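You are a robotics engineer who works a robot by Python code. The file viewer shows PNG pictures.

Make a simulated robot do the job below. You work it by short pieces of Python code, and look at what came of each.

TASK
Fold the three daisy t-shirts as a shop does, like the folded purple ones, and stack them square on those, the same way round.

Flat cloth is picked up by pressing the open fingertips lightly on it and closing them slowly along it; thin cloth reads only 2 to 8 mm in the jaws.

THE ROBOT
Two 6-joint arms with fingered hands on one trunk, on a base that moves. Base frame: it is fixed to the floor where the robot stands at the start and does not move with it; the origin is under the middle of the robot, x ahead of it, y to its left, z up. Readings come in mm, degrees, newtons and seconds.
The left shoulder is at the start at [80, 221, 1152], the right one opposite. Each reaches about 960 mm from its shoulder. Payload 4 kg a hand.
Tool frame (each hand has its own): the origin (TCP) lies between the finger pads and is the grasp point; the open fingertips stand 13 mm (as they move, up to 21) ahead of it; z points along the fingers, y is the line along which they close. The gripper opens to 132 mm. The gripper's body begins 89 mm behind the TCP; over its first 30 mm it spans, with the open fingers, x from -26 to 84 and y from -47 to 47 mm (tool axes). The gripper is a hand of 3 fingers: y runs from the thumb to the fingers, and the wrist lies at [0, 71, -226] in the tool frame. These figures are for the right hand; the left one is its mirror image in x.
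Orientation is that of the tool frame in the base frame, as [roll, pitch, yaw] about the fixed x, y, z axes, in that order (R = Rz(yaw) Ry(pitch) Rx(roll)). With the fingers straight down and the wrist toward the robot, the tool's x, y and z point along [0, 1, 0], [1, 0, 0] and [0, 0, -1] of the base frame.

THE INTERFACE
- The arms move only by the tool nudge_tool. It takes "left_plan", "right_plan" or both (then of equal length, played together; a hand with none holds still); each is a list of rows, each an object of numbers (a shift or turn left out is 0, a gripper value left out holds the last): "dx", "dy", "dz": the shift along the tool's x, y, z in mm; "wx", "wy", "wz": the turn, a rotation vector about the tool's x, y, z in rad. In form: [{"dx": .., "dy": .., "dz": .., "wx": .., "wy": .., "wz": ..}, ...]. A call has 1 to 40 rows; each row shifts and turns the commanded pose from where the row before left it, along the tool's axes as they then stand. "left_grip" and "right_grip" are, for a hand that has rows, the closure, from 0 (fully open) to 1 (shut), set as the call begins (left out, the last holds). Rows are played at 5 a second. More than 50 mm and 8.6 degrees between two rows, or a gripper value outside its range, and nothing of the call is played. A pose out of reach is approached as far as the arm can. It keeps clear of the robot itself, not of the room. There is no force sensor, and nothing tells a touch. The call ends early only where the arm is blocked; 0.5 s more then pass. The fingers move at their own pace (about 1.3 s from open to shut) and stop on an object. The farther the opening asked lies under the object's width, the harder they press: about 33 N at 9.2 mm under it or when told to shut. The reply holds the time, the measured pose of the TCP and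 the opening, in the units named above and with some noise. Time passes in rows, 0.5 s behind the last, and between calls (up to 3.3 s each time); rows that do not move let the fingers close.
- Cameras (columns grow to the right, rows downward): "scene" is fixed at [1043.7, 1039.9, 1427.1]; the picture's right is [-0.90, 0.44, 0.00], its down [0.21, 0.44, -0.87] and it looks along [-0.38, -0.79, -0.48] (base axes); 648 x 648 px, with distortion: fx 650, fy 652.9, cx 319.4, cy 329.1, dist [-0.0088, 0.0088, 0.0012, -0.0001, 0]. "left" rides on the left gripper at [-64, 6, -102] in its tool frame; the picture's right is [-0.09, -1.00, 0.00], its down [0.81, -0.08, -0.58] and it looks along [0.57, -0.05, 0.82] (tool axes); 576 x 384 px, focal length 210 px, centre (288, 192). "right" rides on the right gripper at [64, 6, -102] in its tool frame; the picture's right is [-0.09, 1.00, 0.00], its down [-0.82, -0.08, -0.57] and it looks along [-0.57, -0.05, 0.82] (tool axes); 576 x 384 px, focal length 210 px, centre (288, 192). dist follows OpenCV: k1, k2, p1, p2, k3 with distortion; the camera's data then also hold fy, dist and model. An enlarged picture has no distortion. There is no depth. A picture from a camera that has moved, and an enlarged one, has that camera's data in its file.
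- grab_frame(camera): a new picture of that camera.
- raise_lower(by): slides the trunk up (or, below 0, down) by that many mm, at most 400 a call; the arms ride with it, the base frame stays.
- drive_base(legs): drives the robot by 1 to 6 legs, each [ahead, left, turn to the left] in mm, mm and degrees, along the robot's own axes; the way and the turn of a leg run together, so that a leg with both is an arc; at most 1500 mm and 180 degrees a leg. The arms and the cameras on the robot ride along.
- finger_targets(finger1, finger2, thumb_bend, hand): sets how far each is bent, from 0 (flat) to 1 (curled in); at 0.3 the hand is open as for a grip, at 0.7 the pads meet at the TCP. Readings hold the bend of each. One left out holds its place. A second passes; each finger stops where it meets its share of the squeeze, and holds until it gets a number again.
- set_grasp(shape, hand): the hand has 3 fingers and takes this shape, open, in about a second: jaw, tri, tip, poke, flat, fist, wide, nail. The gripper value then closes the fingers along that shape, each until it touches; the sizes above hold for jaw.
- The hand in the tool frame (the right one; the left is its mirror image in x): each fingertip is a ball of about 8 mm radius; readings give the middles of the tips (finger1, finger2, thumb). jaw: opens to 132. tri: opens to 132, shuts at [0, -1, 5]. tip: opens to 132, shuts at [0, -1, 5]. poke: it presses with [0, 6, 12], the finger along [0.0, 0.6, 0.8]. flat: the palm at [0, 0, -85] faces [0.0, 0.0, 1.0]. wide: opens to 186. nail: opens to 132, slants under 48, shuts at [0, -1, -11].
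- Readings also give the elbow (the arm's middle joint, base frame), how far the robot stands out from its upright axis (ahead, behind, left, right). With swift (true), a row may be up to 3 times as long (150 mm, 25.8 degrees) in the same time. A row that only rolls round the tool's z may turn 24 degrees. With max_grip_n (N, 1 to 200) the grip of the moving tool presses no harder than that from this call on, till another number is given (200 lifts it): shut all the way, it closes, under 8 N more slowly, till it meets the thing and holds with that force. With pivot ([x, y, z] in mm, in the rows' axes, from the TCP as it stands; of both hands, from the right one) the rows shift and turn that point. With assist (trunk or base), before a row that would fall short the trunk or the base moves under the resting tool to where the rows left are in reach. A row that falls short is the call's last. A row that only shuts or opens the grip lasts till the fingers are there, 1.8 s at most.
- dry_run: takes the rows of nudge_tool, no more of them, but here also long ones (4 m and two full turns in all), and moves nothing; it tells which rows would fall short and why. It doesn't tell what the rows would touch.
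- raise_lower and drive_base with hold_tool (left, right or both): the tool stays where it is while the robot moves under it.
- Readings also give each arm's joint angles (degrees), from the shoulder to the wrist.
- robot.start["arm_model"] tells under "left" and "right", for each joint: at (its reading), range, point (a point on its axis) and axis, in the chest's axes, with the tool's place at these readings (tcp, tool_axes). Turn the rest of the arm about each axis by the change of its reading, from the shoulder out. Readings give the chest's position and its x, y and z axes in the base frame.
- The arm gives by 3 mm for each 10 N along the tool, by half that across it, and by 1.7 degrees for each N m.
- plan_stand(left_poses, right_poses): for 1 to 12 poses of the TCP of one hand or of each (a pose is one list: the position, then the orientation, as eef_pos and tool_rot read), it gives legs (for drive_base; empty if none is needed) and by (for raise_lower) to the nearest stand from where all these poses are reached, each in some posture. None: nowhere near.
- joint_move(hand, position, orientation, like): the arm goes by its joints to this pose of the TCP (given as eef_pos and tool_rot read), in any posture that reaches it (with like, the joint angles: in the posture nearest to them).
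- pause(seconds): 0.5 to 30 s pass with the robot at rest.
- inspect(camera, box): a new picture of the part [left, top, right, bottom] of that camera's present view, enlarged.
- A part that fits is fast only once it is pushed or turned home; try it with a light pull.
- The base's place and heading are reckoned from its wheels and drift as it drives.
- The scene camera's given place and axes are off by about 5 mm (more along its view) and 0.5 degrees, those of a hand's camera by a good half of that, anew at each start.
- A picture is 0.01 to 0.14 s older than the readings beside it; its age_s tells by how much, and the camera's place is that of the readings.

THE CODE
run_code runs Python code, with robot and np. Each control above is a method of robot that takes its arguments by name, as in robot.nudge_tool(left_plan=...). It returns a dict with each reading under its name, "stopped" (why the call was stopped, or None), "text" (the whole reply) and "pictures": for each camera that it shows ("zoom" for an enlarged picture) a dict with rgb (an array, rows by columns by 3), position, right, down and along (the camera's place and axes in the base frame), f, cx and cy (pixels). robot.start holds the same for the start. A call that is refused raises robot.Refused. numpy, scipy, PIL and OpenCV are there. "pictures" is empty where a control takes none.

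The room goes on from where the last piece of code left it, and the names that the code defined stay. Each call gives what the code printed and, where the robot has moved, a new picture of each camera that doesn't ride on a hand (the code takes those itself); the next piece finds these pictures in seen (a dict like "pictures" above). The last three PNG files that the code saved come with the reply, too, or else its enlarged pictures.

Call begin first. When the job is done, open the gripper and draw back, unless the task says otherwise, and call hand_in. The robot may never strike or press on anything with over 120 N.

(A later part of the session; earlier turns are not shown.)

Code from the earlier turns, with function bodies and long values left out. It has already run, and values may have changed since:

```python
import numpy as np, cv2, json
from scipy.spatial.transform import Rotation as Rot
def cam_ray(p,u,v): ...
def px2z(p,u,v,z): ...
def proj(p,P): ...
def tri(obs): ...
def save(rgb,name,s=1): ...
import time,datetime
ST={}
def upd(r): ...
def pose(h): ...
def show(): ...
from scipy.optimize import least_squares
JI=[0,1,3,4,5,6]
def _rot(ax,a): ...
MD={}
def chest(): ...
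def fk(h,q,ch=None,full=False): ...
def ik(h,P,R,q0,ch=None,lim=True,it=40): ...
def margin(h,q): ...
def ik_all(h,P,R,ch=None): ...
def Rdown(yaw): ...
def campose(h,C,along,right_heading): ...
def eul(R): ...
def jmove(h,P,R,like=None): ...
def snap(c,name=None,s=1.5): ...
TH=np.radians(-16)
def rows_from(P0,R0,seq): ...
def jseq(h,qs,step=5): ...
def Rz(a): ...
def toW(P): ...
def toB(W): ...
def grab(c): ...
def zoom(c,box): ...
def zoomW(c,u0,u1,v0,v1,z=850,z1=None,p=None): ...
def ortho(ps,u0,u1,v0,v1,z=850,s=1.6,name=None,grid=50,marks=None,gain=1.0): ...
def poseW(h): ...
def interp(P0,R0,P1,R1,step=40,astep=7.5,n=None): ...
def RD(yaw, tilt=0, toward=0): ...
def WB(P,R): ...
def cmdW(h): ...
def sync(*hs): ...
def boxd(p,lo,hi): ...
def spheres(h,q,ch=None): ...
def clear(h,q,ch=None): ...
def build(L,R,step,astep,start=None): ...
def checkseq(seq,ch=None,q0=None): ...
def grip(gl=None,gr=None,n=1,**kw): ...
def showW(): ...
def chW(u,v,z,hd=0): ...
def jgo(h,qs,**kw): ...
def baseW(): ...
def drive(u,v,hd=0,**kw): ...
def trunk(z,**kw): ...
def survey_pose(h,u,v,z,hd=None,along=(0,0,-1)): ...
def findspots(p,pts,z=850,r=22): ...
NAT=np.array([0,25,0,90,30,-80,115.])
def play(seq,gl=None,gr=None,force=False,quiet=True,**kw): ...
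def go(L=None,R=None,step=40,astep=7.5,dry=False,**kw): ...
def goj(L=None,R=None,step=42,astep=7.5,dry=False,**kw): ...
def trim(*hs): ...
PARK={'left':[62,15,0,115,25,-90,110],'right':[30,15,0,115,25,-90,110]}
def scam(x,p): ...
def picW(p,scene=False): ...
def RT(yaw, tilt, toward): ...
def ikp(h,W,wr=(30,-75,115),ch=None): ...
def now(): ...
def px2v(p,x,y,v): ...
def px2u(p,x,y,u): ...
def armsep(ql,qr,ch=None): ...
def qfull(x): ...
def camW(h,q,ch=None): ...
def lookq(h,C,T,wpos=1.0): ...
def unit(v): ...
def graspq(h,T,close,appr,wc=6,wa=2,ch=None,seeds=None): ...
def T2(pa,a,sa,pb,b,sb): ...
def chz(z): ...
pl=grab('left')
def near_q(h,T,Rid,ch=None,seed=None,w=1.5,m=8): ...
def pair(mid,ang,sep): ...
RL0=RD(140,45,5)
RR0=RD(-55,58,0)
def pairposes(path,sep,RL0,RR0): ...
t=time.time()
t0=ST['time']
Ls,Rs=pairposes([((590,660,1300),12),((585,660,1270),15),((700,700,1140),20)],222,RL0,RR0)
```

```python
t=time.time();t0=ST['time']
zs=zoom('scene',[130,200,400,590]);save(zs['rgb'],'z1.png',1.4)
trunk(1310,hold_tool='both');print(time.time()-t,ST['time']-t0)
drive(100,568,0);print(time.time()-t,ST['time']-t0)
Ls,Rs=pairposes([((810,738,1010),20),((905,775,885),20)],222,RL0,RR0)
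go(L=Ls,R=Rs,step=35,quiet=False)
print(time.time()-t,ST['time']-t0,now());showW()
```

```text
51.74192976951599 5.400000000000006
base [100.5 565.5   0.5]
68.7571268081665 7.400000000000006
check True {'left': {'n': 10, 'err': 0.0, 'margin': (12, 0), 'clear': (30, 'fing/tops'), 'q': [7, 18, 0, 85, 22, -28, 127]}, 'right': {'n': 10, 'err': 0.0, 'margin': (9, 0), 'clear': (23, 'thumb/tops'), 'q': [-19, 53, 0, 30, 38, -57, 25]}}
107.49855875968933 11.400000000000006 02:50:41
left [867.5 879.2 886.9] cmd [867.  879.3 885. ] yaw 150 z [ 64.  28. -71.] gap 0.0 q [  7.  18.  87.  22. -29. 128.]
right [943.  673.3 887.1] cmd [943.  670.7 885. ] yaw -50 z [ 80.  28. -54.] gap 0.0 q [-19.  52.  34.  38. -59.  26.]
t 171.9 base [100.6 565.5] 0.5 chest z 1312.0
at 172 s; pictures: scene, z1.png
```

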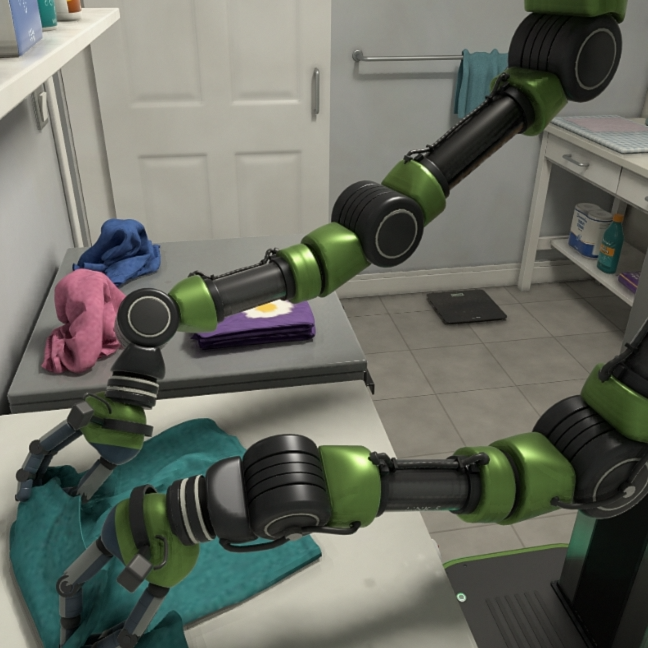

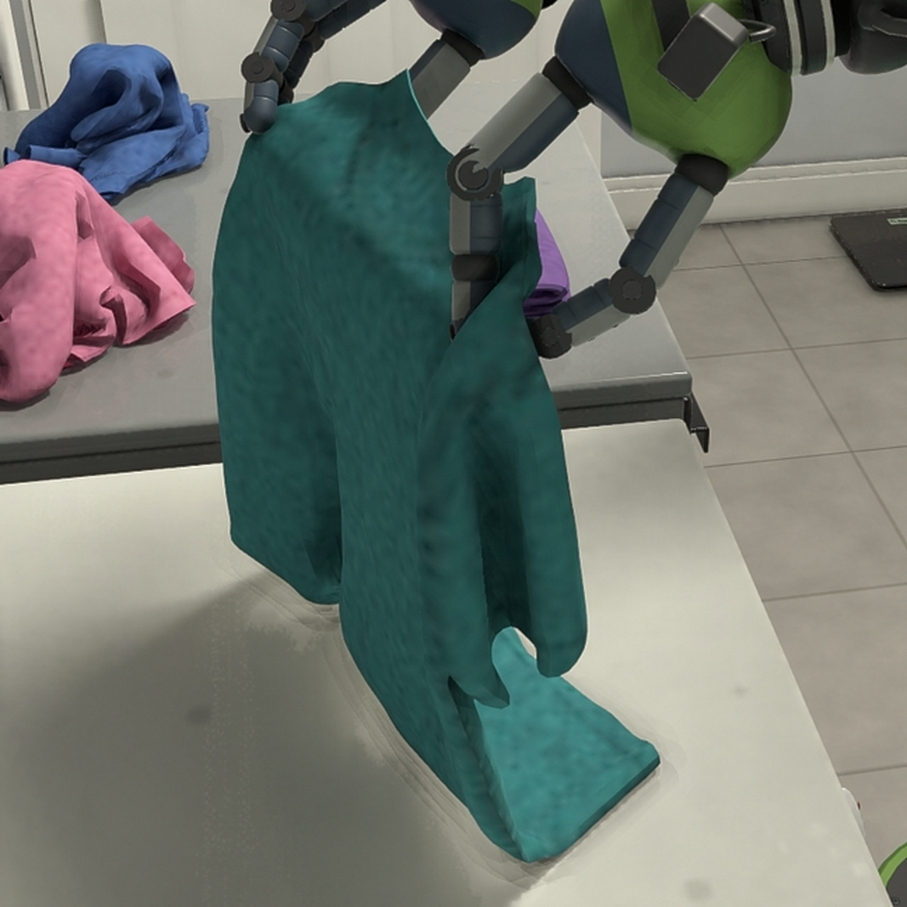

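```python
t=time.time();t0=ST['time']
(PL,RL),(PR,RR)=cmdW('left'),cmdW('right')
grip(gl=0.65,gr=0.65)
go(L=[(PL+[10,5,35],RL),(PL+[-30,10,130],RL)],R=[(PR+[0,0,35],RR),(PR+[-60,-30,130],RR)],step=35)
print(time.time()-t,ST['time']-t0)
QSL=None
def survey(name='o1.png',s=1.5,u=720,v=745,zc=1310,box=(470,1060,430,1070),park=True,gain=1.25):
    global PV,ZV
    q,e=ik('left',*WB(*survey_pose('left',u,v,zc,-75)),NAT)
    if e>2e-3: print('survey ik',q)
    goj(L=q,R=(PARK['right'] if park else None),step=48,astep=8.3,gl=0.0)
    if ST['left_shape']!='wide': upd(robot.set_grasp(shape='wide',hand='left'))
    return look(name,s,box,gain)
def look(name='o1.png',s=1.5,box=(470,1060,430,1070),gain=1.25,c='left',z=853,marks=None):
    global PV,ZV
    PV=grab(c);u0,u1,v0,v1=box;um=(u0+u1)/2
    ZV=[zoomW(c,u0,um+10,v0,v1,z,None,PV),zoomW(c,um-10,u1,v0,v1,z,None,PV)] if (u1-u0)>350 else [zoomW(c,u0,u1,v0,v1,z,None,PV)]
    return ortho([PV]+ZV,u0,u1,v0,v1,z,s,name,gain=gain,marks=marks)
trunk(1450)
survey();print(time.time()-t,ST['time']-t0,now());showW()
```

```text
32.97577381134033 4.599999999999994
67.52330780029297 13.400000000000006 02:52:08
left [ 724.5  742.9 1188.8] cmd [ 725.2  745.1 1189.6] yaw 101 z [ 55.  15. -82.] gap 185.1 q [  -1.   23.  123.   31. -103.  107.]
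right [ 662.    84.4 1089.1] cmd [ 662.6   86.3 1088.9] yaw -142 z [ 27. -41. -87.] gap 46.7 q [ 30.  15. 116.  25. -90. 110.]
t 185.3 base [100.6 565.5] 0.5 chest z 1450.7
at 185 s; pictures: scene, o1.png
```

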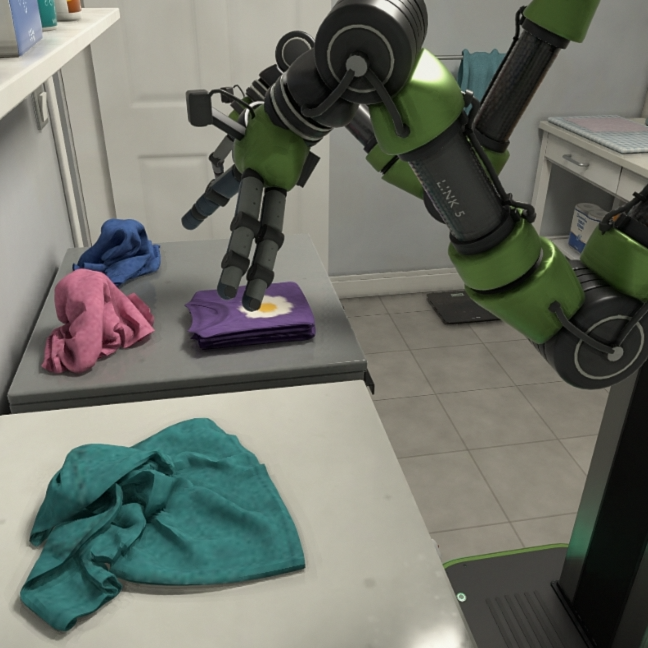

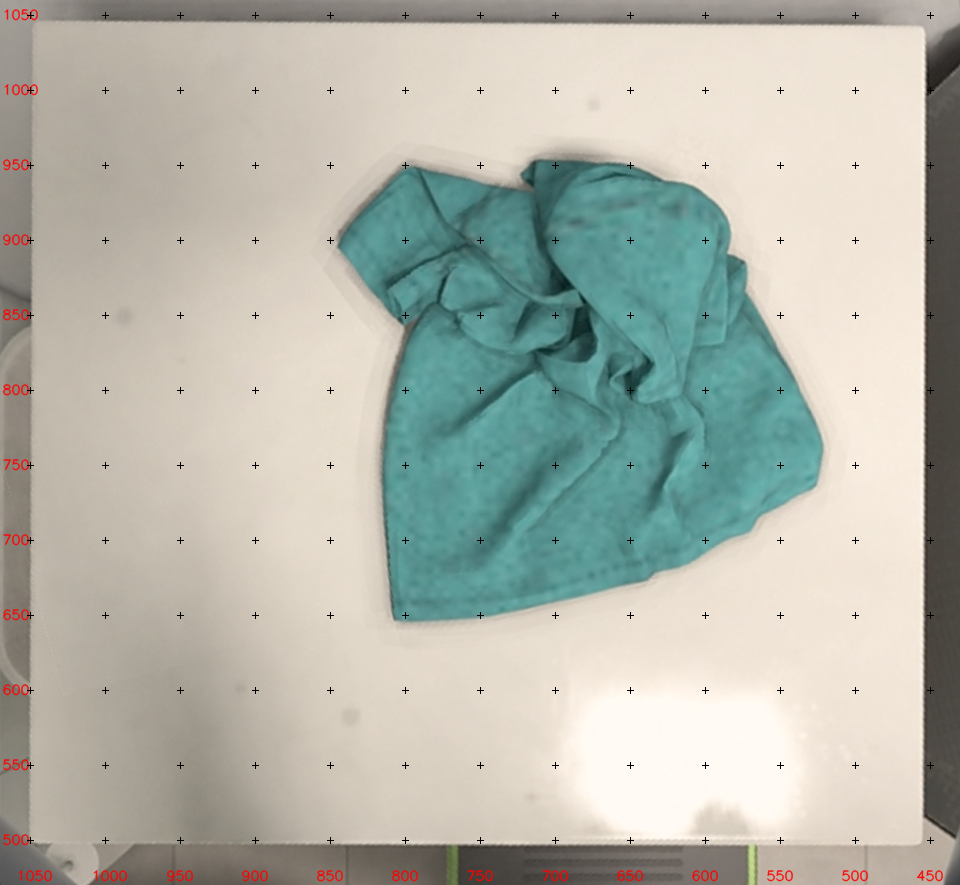

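```python
t=time.time()
goj(R=survey_pose('right',730,240,1080,-100),gr=0.0,step=48,astep=8.3)
pr=grab('right')
z=zoomW('right',660,790,150,340,890,None,pr);save(z['rgb'],'z1.png',1.7)
z=zoomW('right',820,1040,110,380,880,None,pr);save(z['rgb'],'z2.png',1.7)
z=zoomW('left',760,960,560,850,860,None,PV);save((255*(z['rgb']/255.)**.8).astype(np.uint8),'z3.png',1.7)
print(time.time()-t,now())
```

```text
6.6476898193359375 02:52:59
at 187 s; pictures: scene, z1.png, z2.png, z3.png
```

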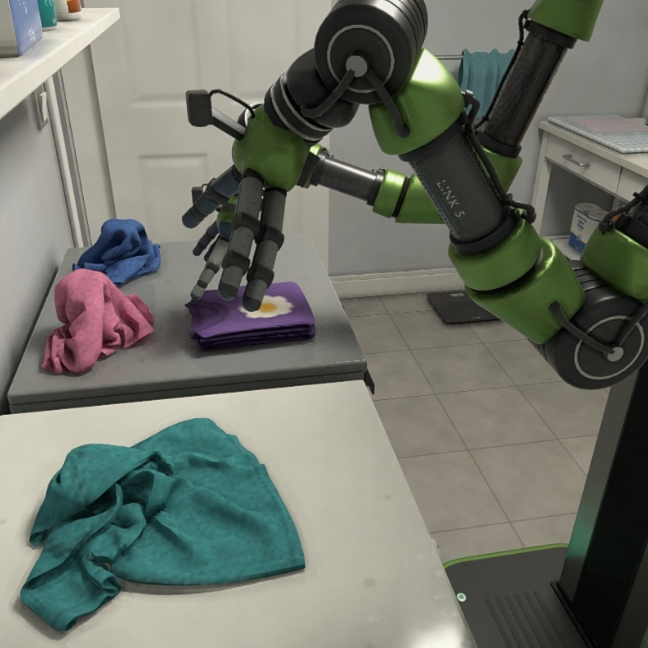

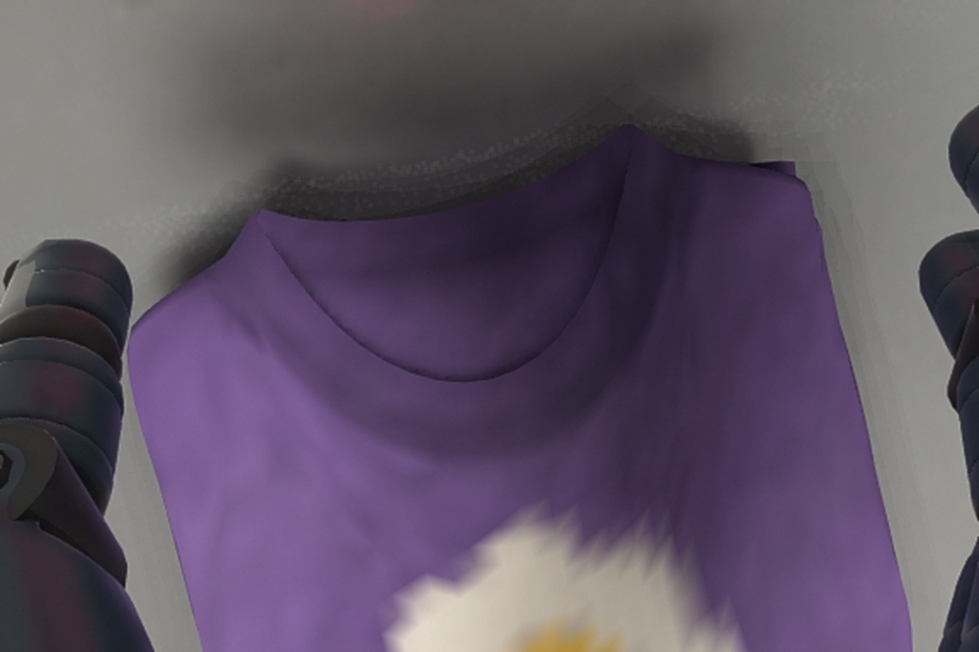

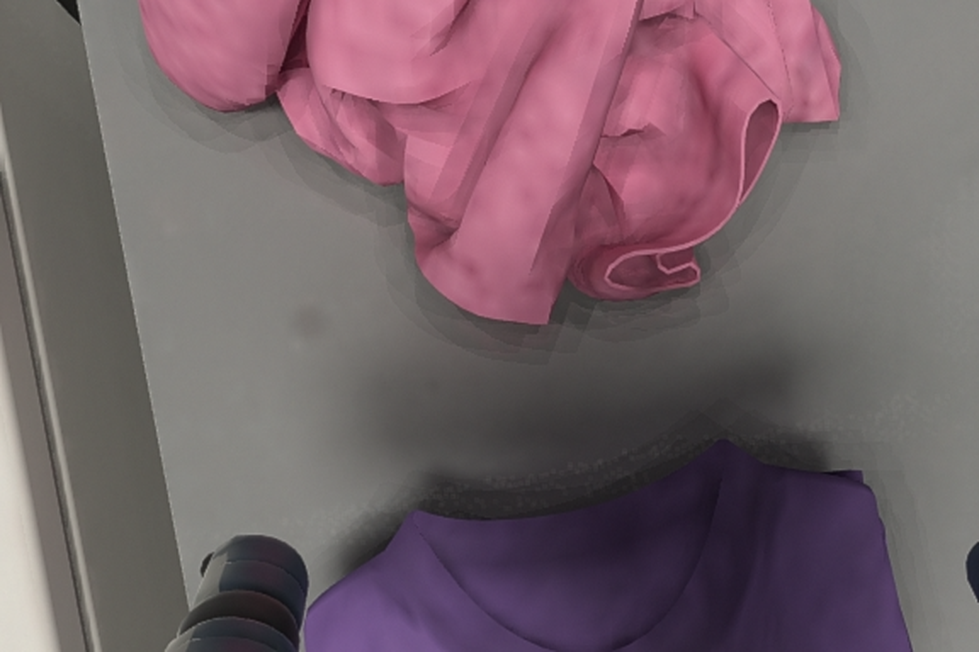

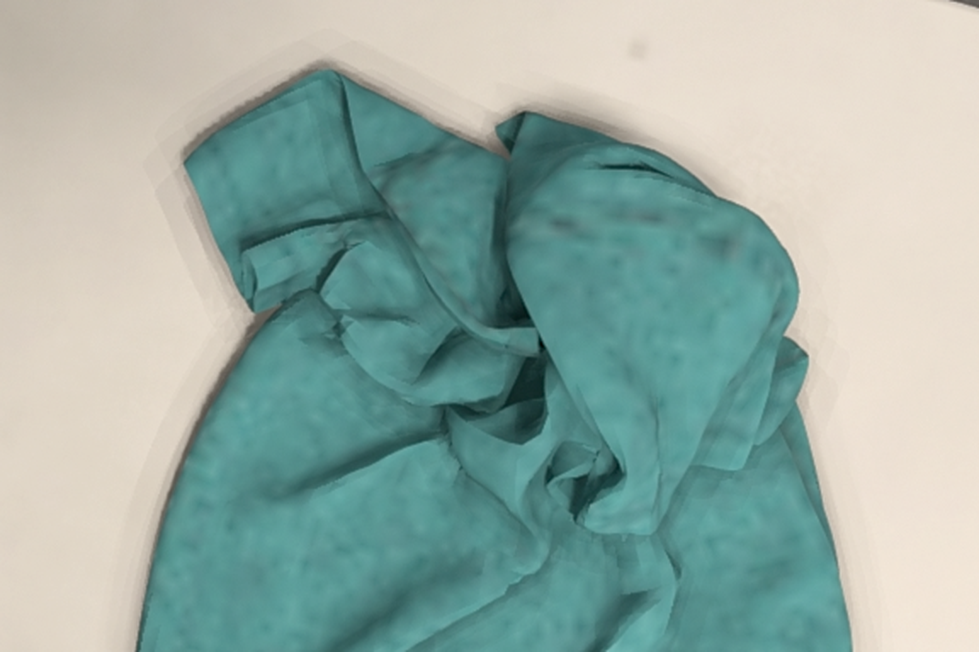

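```python
t=time.time()
goj(L=[35,15,0,115,25,-90,110],step=48,astep=8.3)
trunk(1390,hold_tool='right')
upd(robot.set_grasp(shape='jaw',hand='left'))
goj(R=([600,420,1030],RD(-110)),gr=0.7)
go(R=[([570,520,1000],RD(-100)),([570,520,875],RD(-100))])
for z in(869,866,864,862,860,858,856,870):
    go(R=([570,520,z],RD(-100)));print(z,poseW('right')[0],ST['right_finger_gap'],ST['right_fingertips'])
print(time.time()-t,now())
```

```text
869 [569.8 518.3 867.8] 38.7 [[11.8, 27.8, 4.9], [-12.7, 27.4, 4.9], [-0.2, -29.5, 4.1]]
866 [569.9 518.6 865.2] 38.7 [[11.8, 27.8, 4.9], [-12.7, 27.4, 4.9], [-0.2, -29.5, 4.1]]
864 [570.1 519.  865. ] 39.1 [[11.8, 27.8, 4.9], [-11.9, 28.3, 4.7], [0.1, -27.7, 3.4]]
862 [570.1 518.8 864.8] 40.0 [[11.8, 27.8, 4.9], [-11.9, 28.3, 4.7], [0.0, -29.1, 3.3]]
860 [569.2 518.6 862.8] 41.0 [[11.8, 27.8, 4.9], [-11.9, 28.3, 4.7], [0.0, -29.1, 3.3]]
858 [569.2 518.5 862.7] 41.4 [[11.8, 27.8, 4.9], [-11.9, 28.3, 4.7], [0.0, -29.1, 3.3]]
dev right [ 0.  -0.2  9.2]
856 [570.  519.8 865.2] 37.3 [[11.4, 29.0, 6.2], [-11.9, 28.3, 4.7], [0.3, -27.5, 4.9]]
870 [570.2 519.7 869.7] 40.3 [[11.1, 27.5, 6.0], [-12.1, 28.6, 5.9], [0.1, -30.5, 3.5]]
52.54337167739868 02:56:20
at 202 s; pictures: scene
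```

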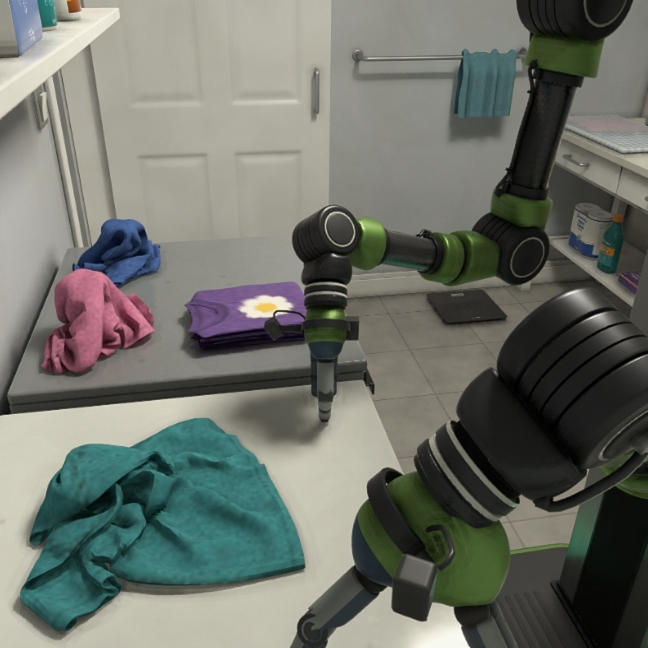

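```python
t=time.time();t0=ST['time']
Rg=RD(-78)
go(R=[([570,520,930],RD(-100)),([694,665,915],Rg),([694,665,867.5],Rg)],step=[40,45,20],gr=0.68)
pr=grab('right');save(pr['rgb'],'right.png',1.5);print(poseW('right')[0])
grip(gr=1.0,n=8,max_grip_n=6);print(ST['right_finger_gap'],ST['right_fingertips'])
go(R=([700,665,930],Rg),step=15,max_grip_n=20)
pr=grab('right');save(pr['rgb'],'right2.png',1.5)
zs=zoom('scene',[130,380,380,630]);save(zs['rgb'],'z1.png',1.3)
print(time.time()-t,ST['time']-t0,now());showW()
```

```text
[693.4 664.2 867.1]
0.1 [[11.6, 7.8, 6.0], [-11.7, 7.2, 6.3], [-0.4, -11.3, 4.9]]
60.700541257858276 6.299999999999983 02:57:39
left [ 634.1 1088.1 1031.5] cmd [ 633.6 1086.3 1033.1] yaw 147 z [ 23.  44. -87.] gap 130.5 q [ 35.  14. 116.  25. -90. 110.]
right [699.  665.4 928.1] cmd [700. 665. 930.] yaw -78 z [   0.    0. -100.] gap 0.1 q [-25.  35.  70.  39. -93. 109.]
t 208.7 base [100.6 565.5] 0.5 chest z 1394.3
at 209 s; pictures: scene, right.png, right2.png, z1.png
```

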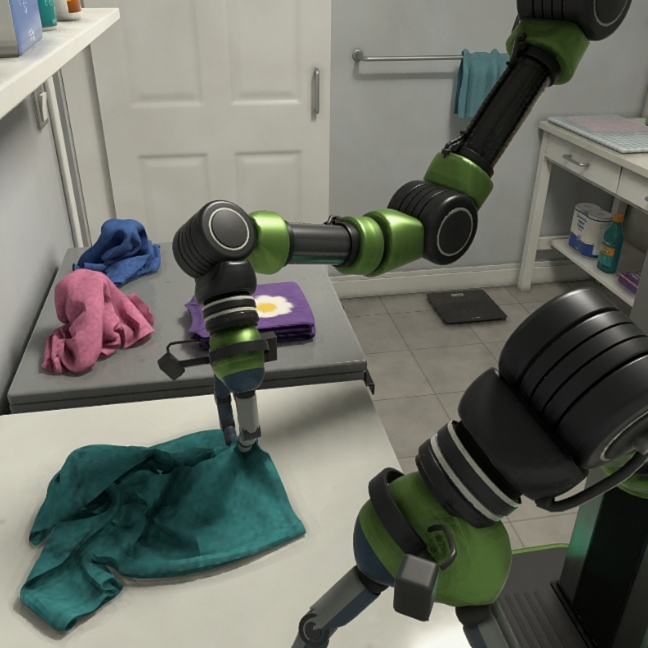

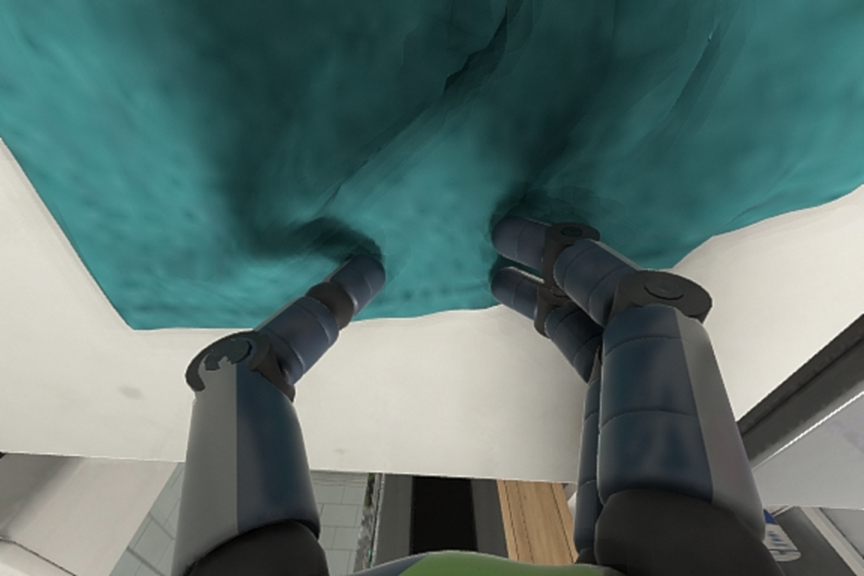

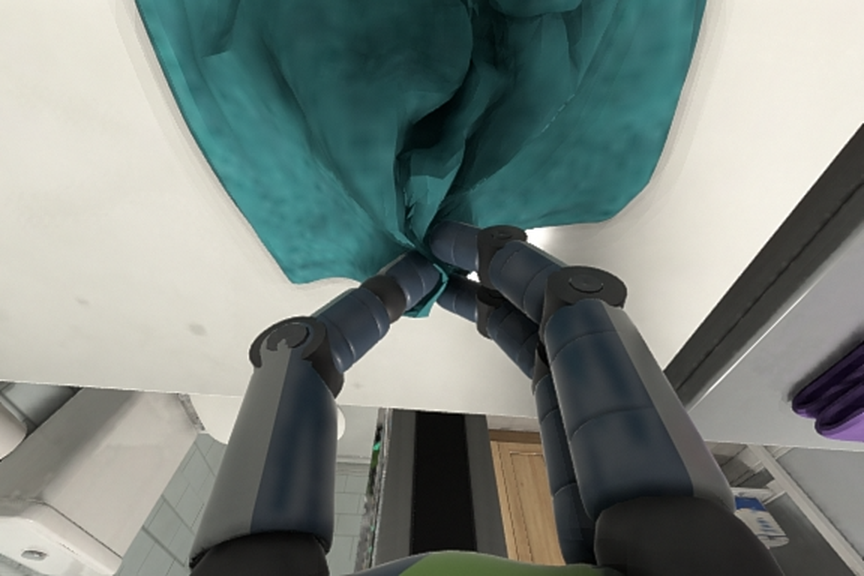

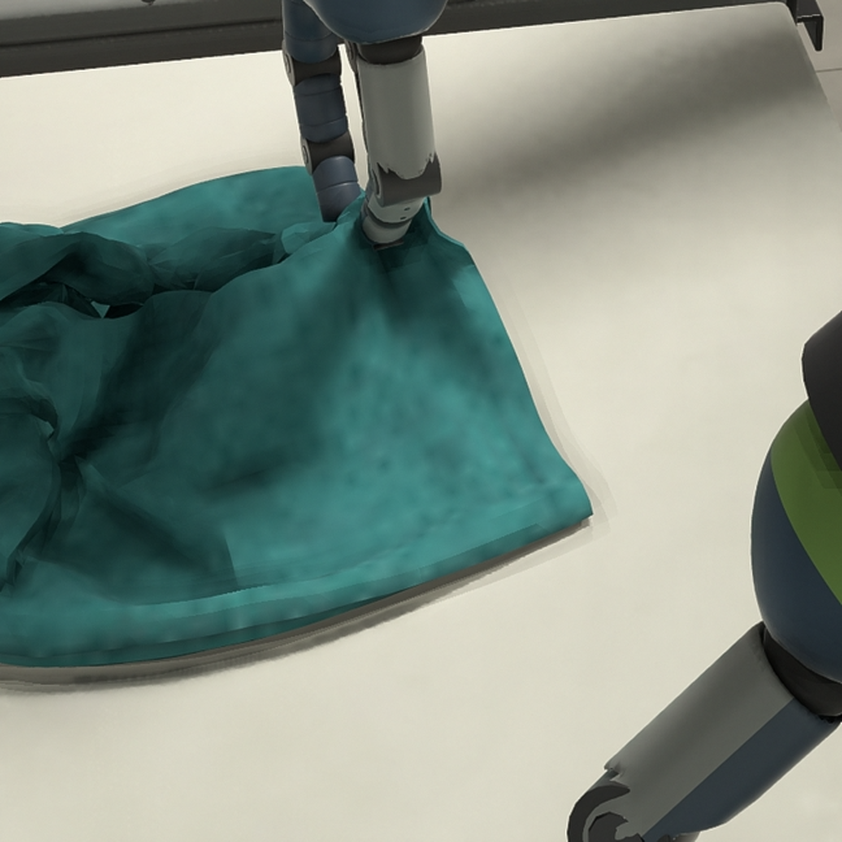

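```python
for C in([500,720,960],[470,700,980],[480,760,960]):
    q=lookq('left',C,[740,680,880]);print(np.round(q),camW('left',q)[0],np.round(camW('left',q)[1][:,2]*100),toW(fk('left',q)[0]),np.round(Rz(TH).T@fk('left',q)[1][:,2]*100),clear('left',q),armsep(q,ST['right_joint angles']))
# camera above the hand, fingers level and pointing up a little
for hd in(-90,90):
  for al in([1,-.1,-.35],[1,-.4,-.35]):
    P,R=campose('left',[500,730,980],al,hd);print(hd,P,np.round(R[:,2]*100),[(np.round(q[JI]).astype(int).tolist(),clear('left',q),armsep(q,ST['right_joint angles'])) for q in ik_all('left',*WB(P,R))])
```

```text
[  3. -23.   0. 108.  83. -52.   0.] [ 524.4  712.  1011. ] [ 74. -11. -66.] [617.  697.3 935.2] [ 98. -15. -11.] (41, 'hand/tops') (54, 'tip/thumb')
[ -3. -28.   0. 117.  58. -48.   0.] [ 485.1  670.6 1012.3] [ 80.  12. -59.] [584.  681.4 944.2] [ 98. -17.  -9.] (48, 'hand/tops') (81, 'tip/thumb')
[ 16. -23.   0. 107.  90. -72.   0.] [ 506.7  761.7 1018.6] [ 72. -28. -64.] [596.1 726.2 945.9] [ 96. -27.  -9.] (49, 'hand/tops') (68, 'tip/thumb')
-90 [614.7 717.5 945.2] [96. -8. 27.] [([4, -20, 92, 116, -56, -42], (-2, 'flange/tops'), (51, 'tip/thumb')), ([4, -20, 92, -64, 56, 138], (-2, 'flange/tops'), (51, 'tip/thumb'))]
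-90 [607.6 686.3 947.7] [ 91. -29.  29.] [([7, -16, 88, 112, -73, -34], (-17, 'wrist/tops'), (58, 'tip/thumb')), ([7, -16, 88, -68, 73, 146], (-17, 'wrist/tops'), (58, 'tip/thumb'))]
90 [611.6 719.9 935.6] [ 58.  -7. -81.] [([-23, -8, 121, 132, 89, 107], (106, 'cam/tops'), (39, 'wrist/fore')), ([-23, -8, 121, -48, -89, -73], (106, 'cam/tops'), (39, 'wrist/fore'))]
90 [605.1 688.6 937.8] [ 53. -29. -80.] [([-20, -11, 125, -36, -79, -83], (106, 'cam/tops'), (54, 'hand/hand')), ([-20, -11, 125, 144, 79, 97], (106, 'cam/tops'), (54, 'hand/hand'))]
at 209 s; pictures: none, as the robot has not moved
```

```python
t=time.time();t0=ST['time']
ql=lookq('left',[470,880,1060],[720,680,960]);print(np.round(ql),camW('left',ql)[0],toW(fk('left',ql)[0]),clear('left',ql))
goj(R=([770,660,1030],RD(-78,12,12)),L=ql,step=45,quiet=False)
pl=grab('left');save(pl['rgb'],'left.png',1.7)
print(time.time()-t,ST['time']-t0,now());showW()
```

```text
[ 18. -35.   0. 135.  86. -20. 116.] [ 475.6  883.3 1056.9] [ 558.1  799.1 1031.6] (150, 'fing/tops')
check True {'left': {'n': 13, 'err': 0.0, 'margin': (12, 12), 'clear': (144, 'fing/tops'), 'q': [18, -35, 0, 135, 86, -20, 116]}, 'right': {'n': 13, 'err': 0.0, 'margin': (21, 9), 'clear': (46, 'wrist/shelf'), 'q': [-23, 42, 0, 73, 37, -94, 106]}}
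left hand would fall short: row 10, 11, 12, 13 (row 10: the arm would meet the robot's body; short by 4.0 mm and 1.0 degrees; no clear posture reaches the last pose from here; it does with the base 71.0 mm ahead and 71.0 to the left; it does with the tool turned by [9.0, 1.0, 12.0] degrees about the base axes; with assist the robot looks for a place from which the rows are in reach)
left fingertips at the last pose, as now bent (base frame): [[722.0, 619.0, 964.0], [713.0, 598.0, 971.0], [804.0, 617.0, 1089.0]]
right fingertips at the last pose, as now bent (base frame): [[934.0, 416.0, 1026.0], [910.0, 418.0, 1022.0], [923.0, 430.0, 1024.0]]
Traceback (most recent call last):
  File "code52", line 4, in <module>
    goj(R=([770,660,1030],RD(-78,12,12)),L=ql,step=45,quiet=False)
    ~~~^^^^^^^^^^^^^^^^^^^^^^^^^^^^^^^^^^^^^^^^^^^^^^^^^^^^^^^^^^^
  File "code19", line 48, in goj
    return play(seq,**kw)
  File "code19", line 12, in play
    if 'fall short' in t: print(t);raise RuntimeError('not played')
                                   ^^^^^^^^^^^^^^^^^^^^^^^^^^^^^^^^
RuntimeError: not played
at 209 s; pictures: scene
```

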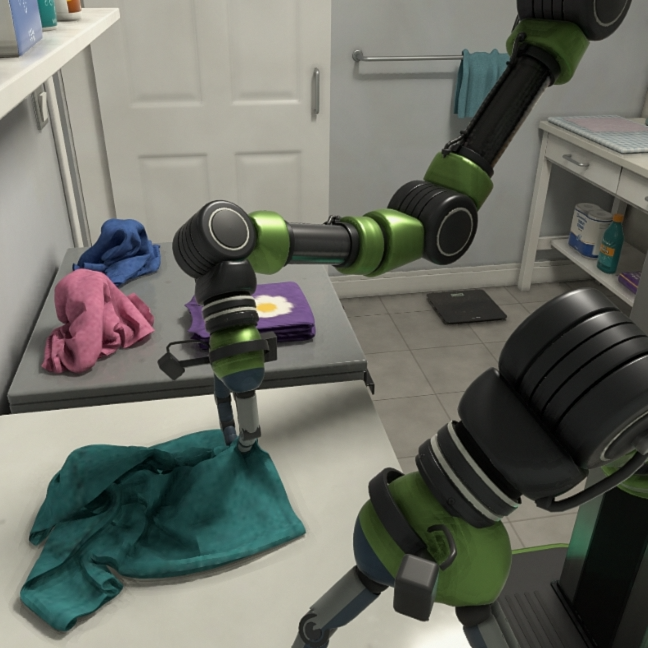

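```python
for h in MD: MD[h]['rng'][1,0]=-28
t=time.time();t0=ST['time']
ql=lookq('left',[500,900,1090],[720,680,960]);print(np.round(ql),camW('left',ql)[0],toW(fk('left',ql)[0]),clear('left',ql))
goj(R=([770,660,1030],RD(-78,12,12)),L=ql,step=45,quiet=False)
pl=grab('left');save(pl['rgb'],'left.png',1.7)
print(time.time()-t,ST['time']-t0,now());showW()
```

```text
[ 27. -16.   0. 135.  54. -51. 160.] [ 538.9  924.2 1087.8] [ 600.   826.3 1053.2] (189, 'fing/tops')
check True {'left': {'n': 11, 'err': 0.0, 'margin': (12, 10), 'clear': (169, 'fing/tops'), 'q': [27, -16, 0, 135, 54, -51, 160]}, 'right': {'n': 11, 'err': 0.0, 'margin': (21, 8), 'clear': (46, 'wrist/shelf'), 'q': [-23, 42, 0, 73, 37, -94, 106]}}
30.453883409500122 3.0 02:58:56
left [ 602.3  827.4 1051.4] cmd [ 600.   826.3 1053.2] yaw -166 z [ 64. -41. -65.] gap 130.5 q [ 28. -16. 135.  54. -51. 160.]
right [ 770.3  660.3 1028.5] cmd [ 770.  660. 1030.] yaw -78 z [ 21.   4. -98.] gap 0.1 q [-23.  41.  74.  37. -94. 106.]
t 211.7 base [100.6 565.5] 0.5 chest z 1394.3
at 212 s; pictures: scene, left.png
```

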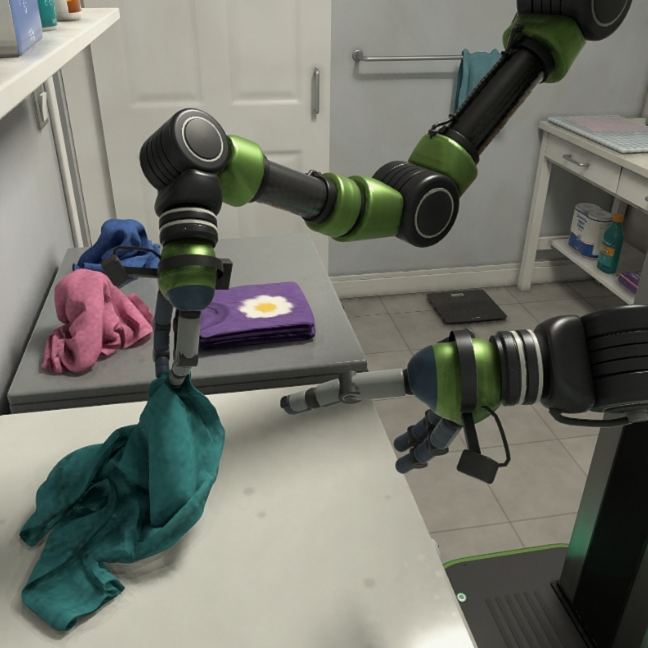

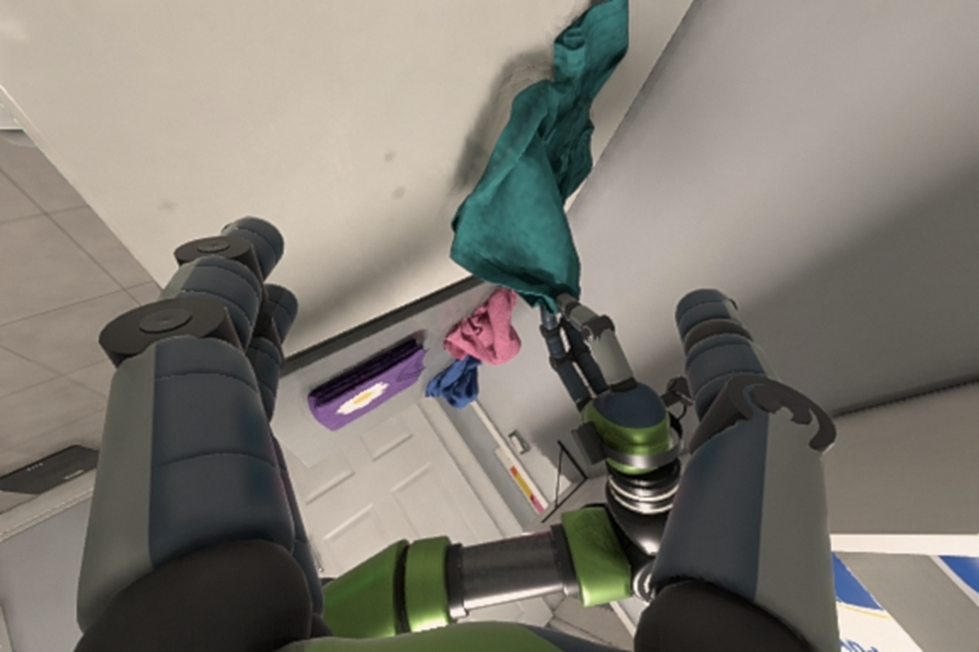

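```python
def br(p,g=0.7): return (255*(p['rgb']/255.)**g).astype(np.uint8)
z=zoom('left',[240,90,380,200]);save(br(z),'z1.png',1.6)
z=zoom('right',[190,130,390,300]);save(br(z),'z2.png',1.6)
z=zoom('scene',[100,350,280,570]);save(br(z),'z3.png',1.3)
```

```text
at 212 s; pictures: z1.png, z2.png, z3.png
```

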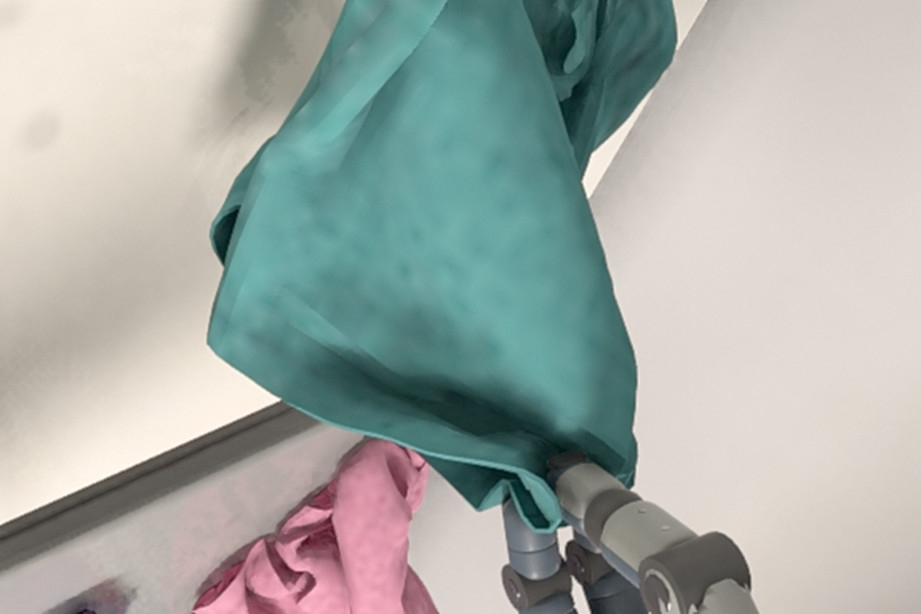

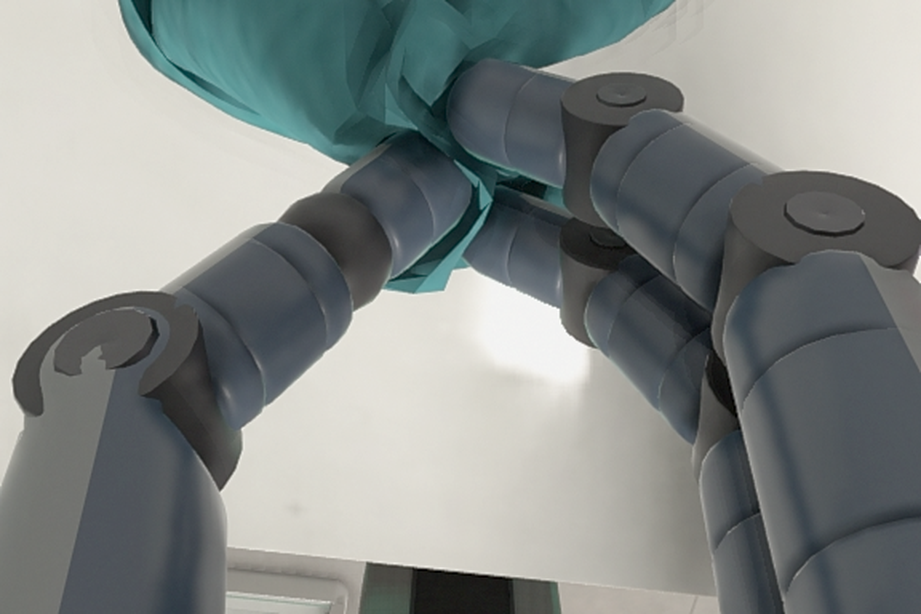

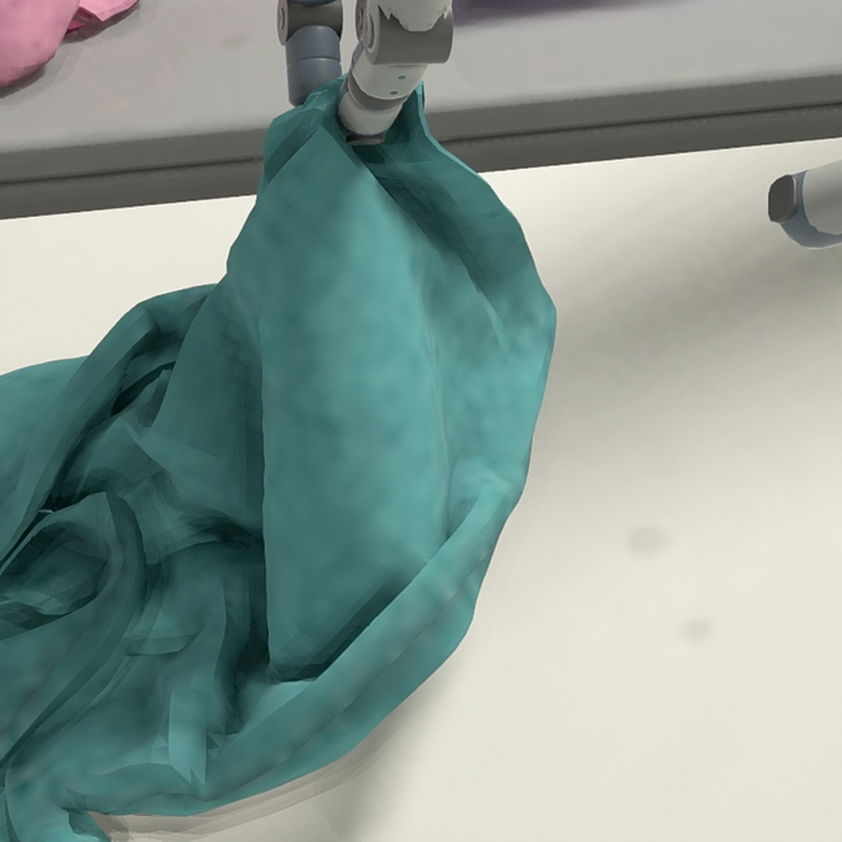

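```python
t=time.time();t0=ST['time']
goj(R=([770,640,1010],RD(-140,15,-50)),step=45,quiet=False)
pl=grab('left');save(br(pl),'left.png',1.7)
z=zoom('scene',[100,350,320,590]);save(br(z),'z3.png',1.3)
print(time.time()-t,ST['time']-t0,now());showW()
```

```text
check True {'right': {'n': 10, 'err': 0.0, 'margin': (8, 9), 'clear': (52, 'wrist/shelf'), 'q': [-30, 36, 0, 79, -5, -74, 164]}}
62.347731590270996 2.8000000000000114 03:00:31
left [ 601.9  827.5 1051.3] cmd [ 600.   826.3 1053.2] yaw -166 z [ 64. -41. -65.] gap 130.5 q [ 28. -16. 135.  54. -51. 160.]
right [ 769.5  640.9 1009.3] cmd [ 770.  640. 1010.] yaw -140 z [ 17. -20. -97.] gap 0.1 q [-30.  36.  80.  -6. -74. 164.]
t 214.5 base [100.6 565.5] 0.5 chest z 1394.0
at 215 s; pictures: scene, left.png, z3.png
```

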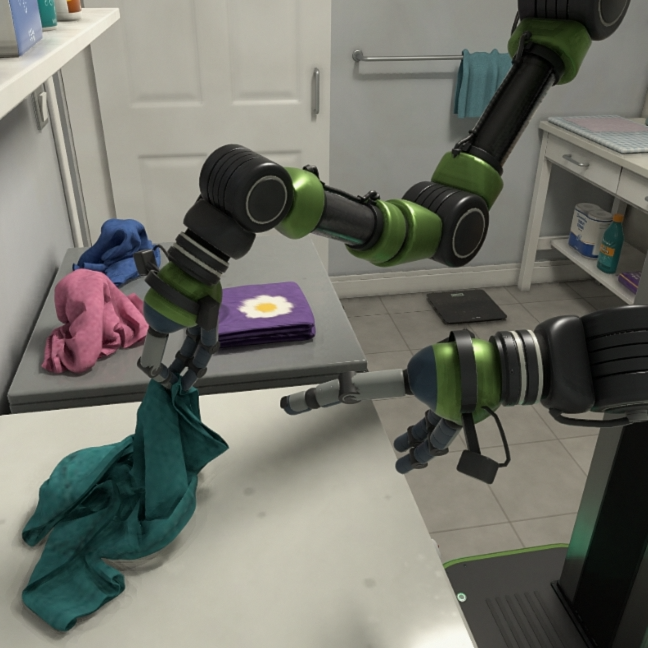

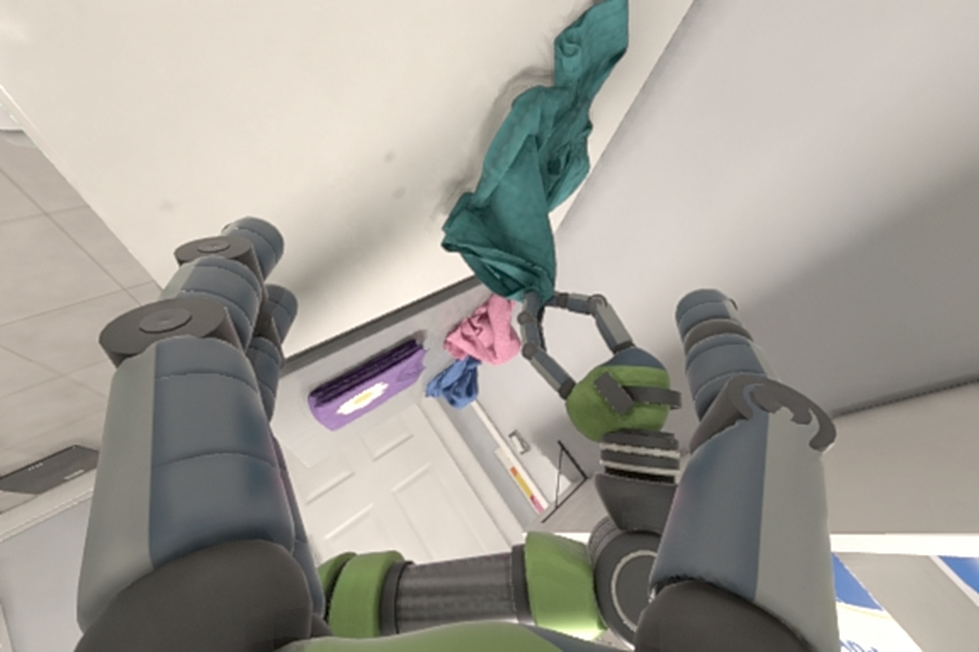

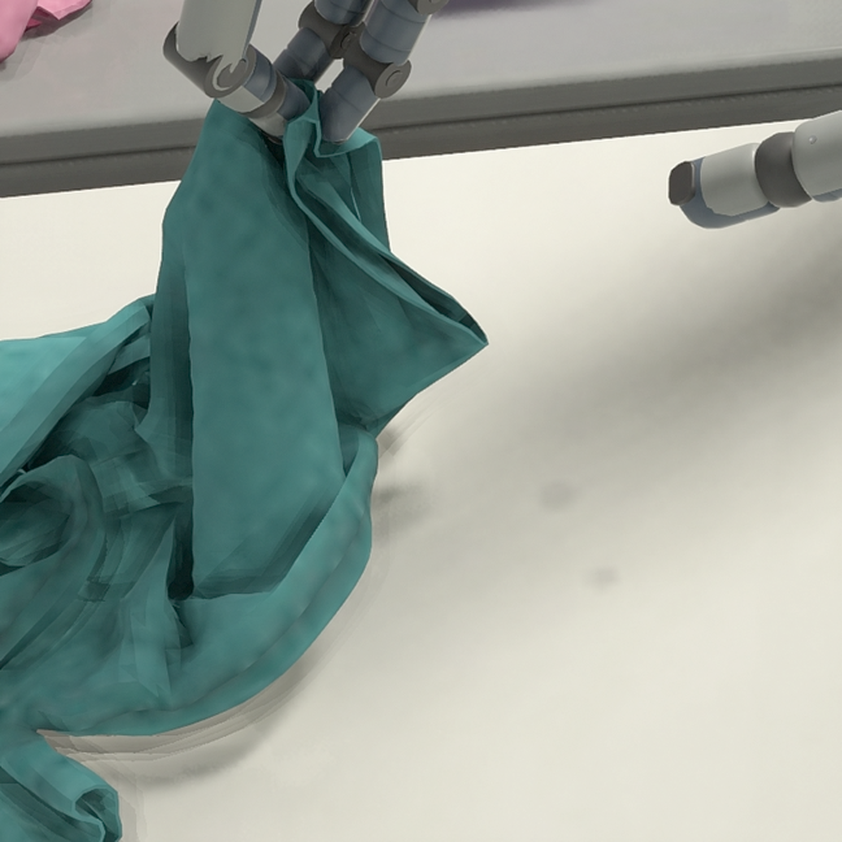

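```python
z=zoom('left',[250,110,350,190]);save(br(z,.6),'z1.png',1.6)
z=zoom('scene',[145,365,245,475]);save(br(z,.6),'z3.png',1.3)
z=grab('right');save(br(z,.7),'z2.png',1.6)
```

```text
at 215 s; pictures: z1.png, z3.png, z2.png
```

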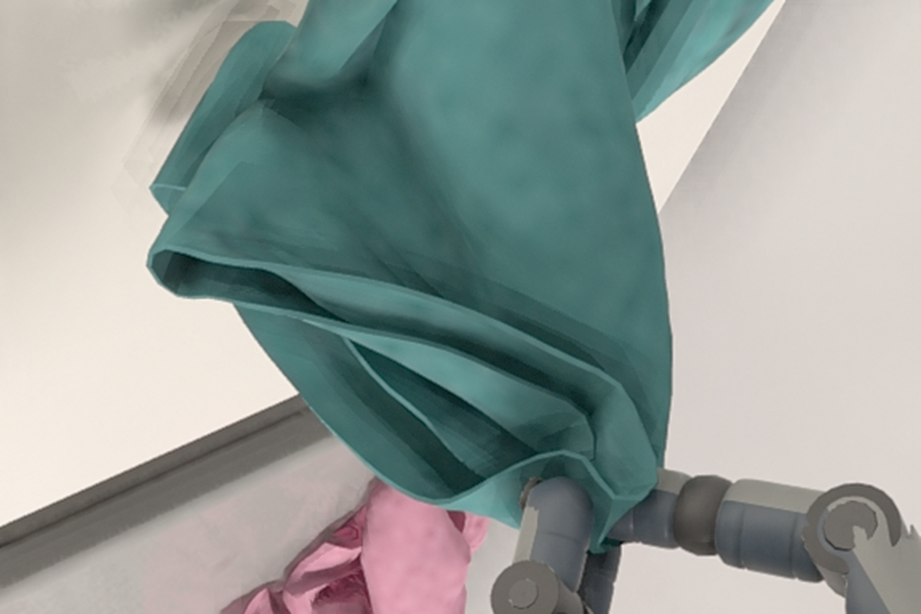

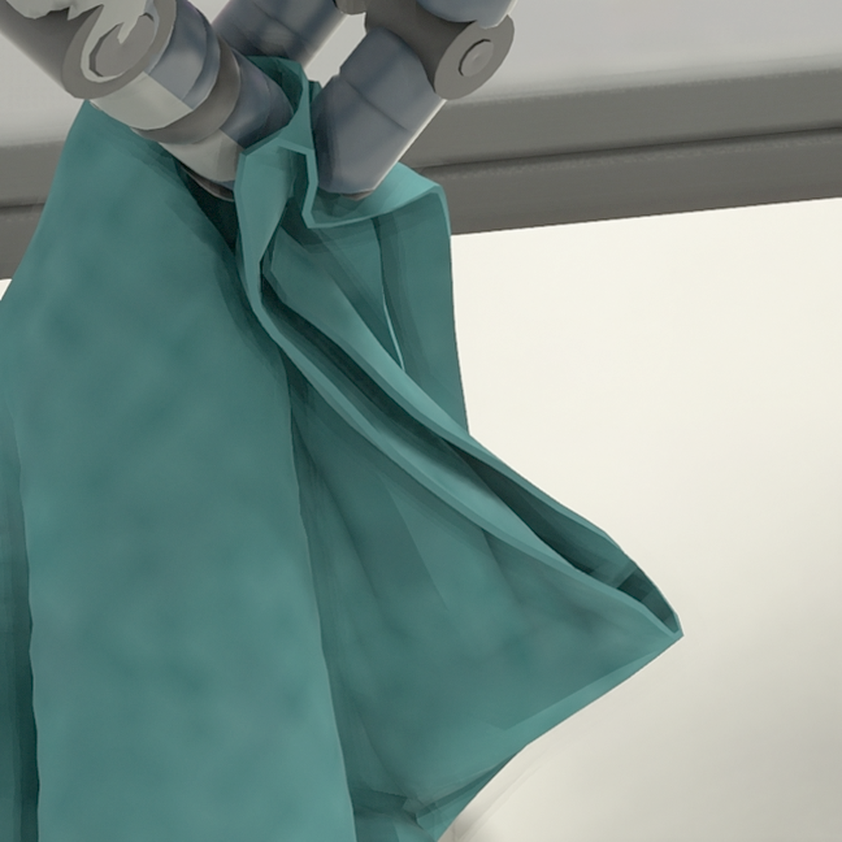

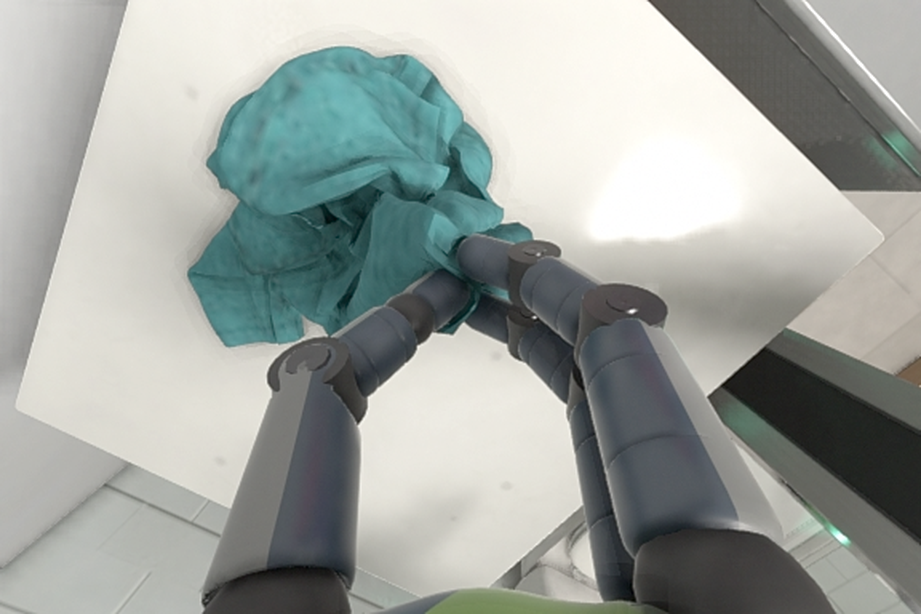

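```python
def ydist(h):
    f=np.array(ST[h+'_fingertips']);return np.round([f[0,1]-f[2,1],f[1,1]-f[2,1]],1)
t=time.time();t0=ST['time']
Rg=RD(-100)
go(R=[([700,650,930],Rg),([660,650,870],Rg)],step=40)
print(ydist('right'))
grip(gr=0.88);print(ydist('right'))
go(R=([660,650,877],Rg))
grip(gr=1.0,n=2);print(ydist('right'))
go(R=([680,650,960],Rg),step=25);print(ydist('right'))
z=grab('left');save(br(z),'z1.png',1.6)
z=zoom('scene',[150,350,370,590]);save(br(z),'z3.png',1.3)
print(time.time()-t,ST['time']-t0,now());showW()
```

```text
[14.6 13.3]
[20.8 19.2]
[13.7 13.8]
[11.9 12. ]
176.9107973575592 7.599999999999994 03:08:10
left [ 602.   827.3 1051.3] cmd [ 600.   826.3 1053.2] yaw -166 z [ 64. -41. -65.] gap 130.5 q [ 28. -16. 135.  54. -51. 160.]
right [678.8 647.3 957.6] cmd [680. 650. 960.] yaw -100 z [  -0.   -0. -100.] gap 6.4 q [-26.  28.  86.  31. -88. 132.]
t 222.1 base [100.6 565.5] 0.5 chest z 1394.0
at 223 s; pictures: scene, z1.png, z3.png
```

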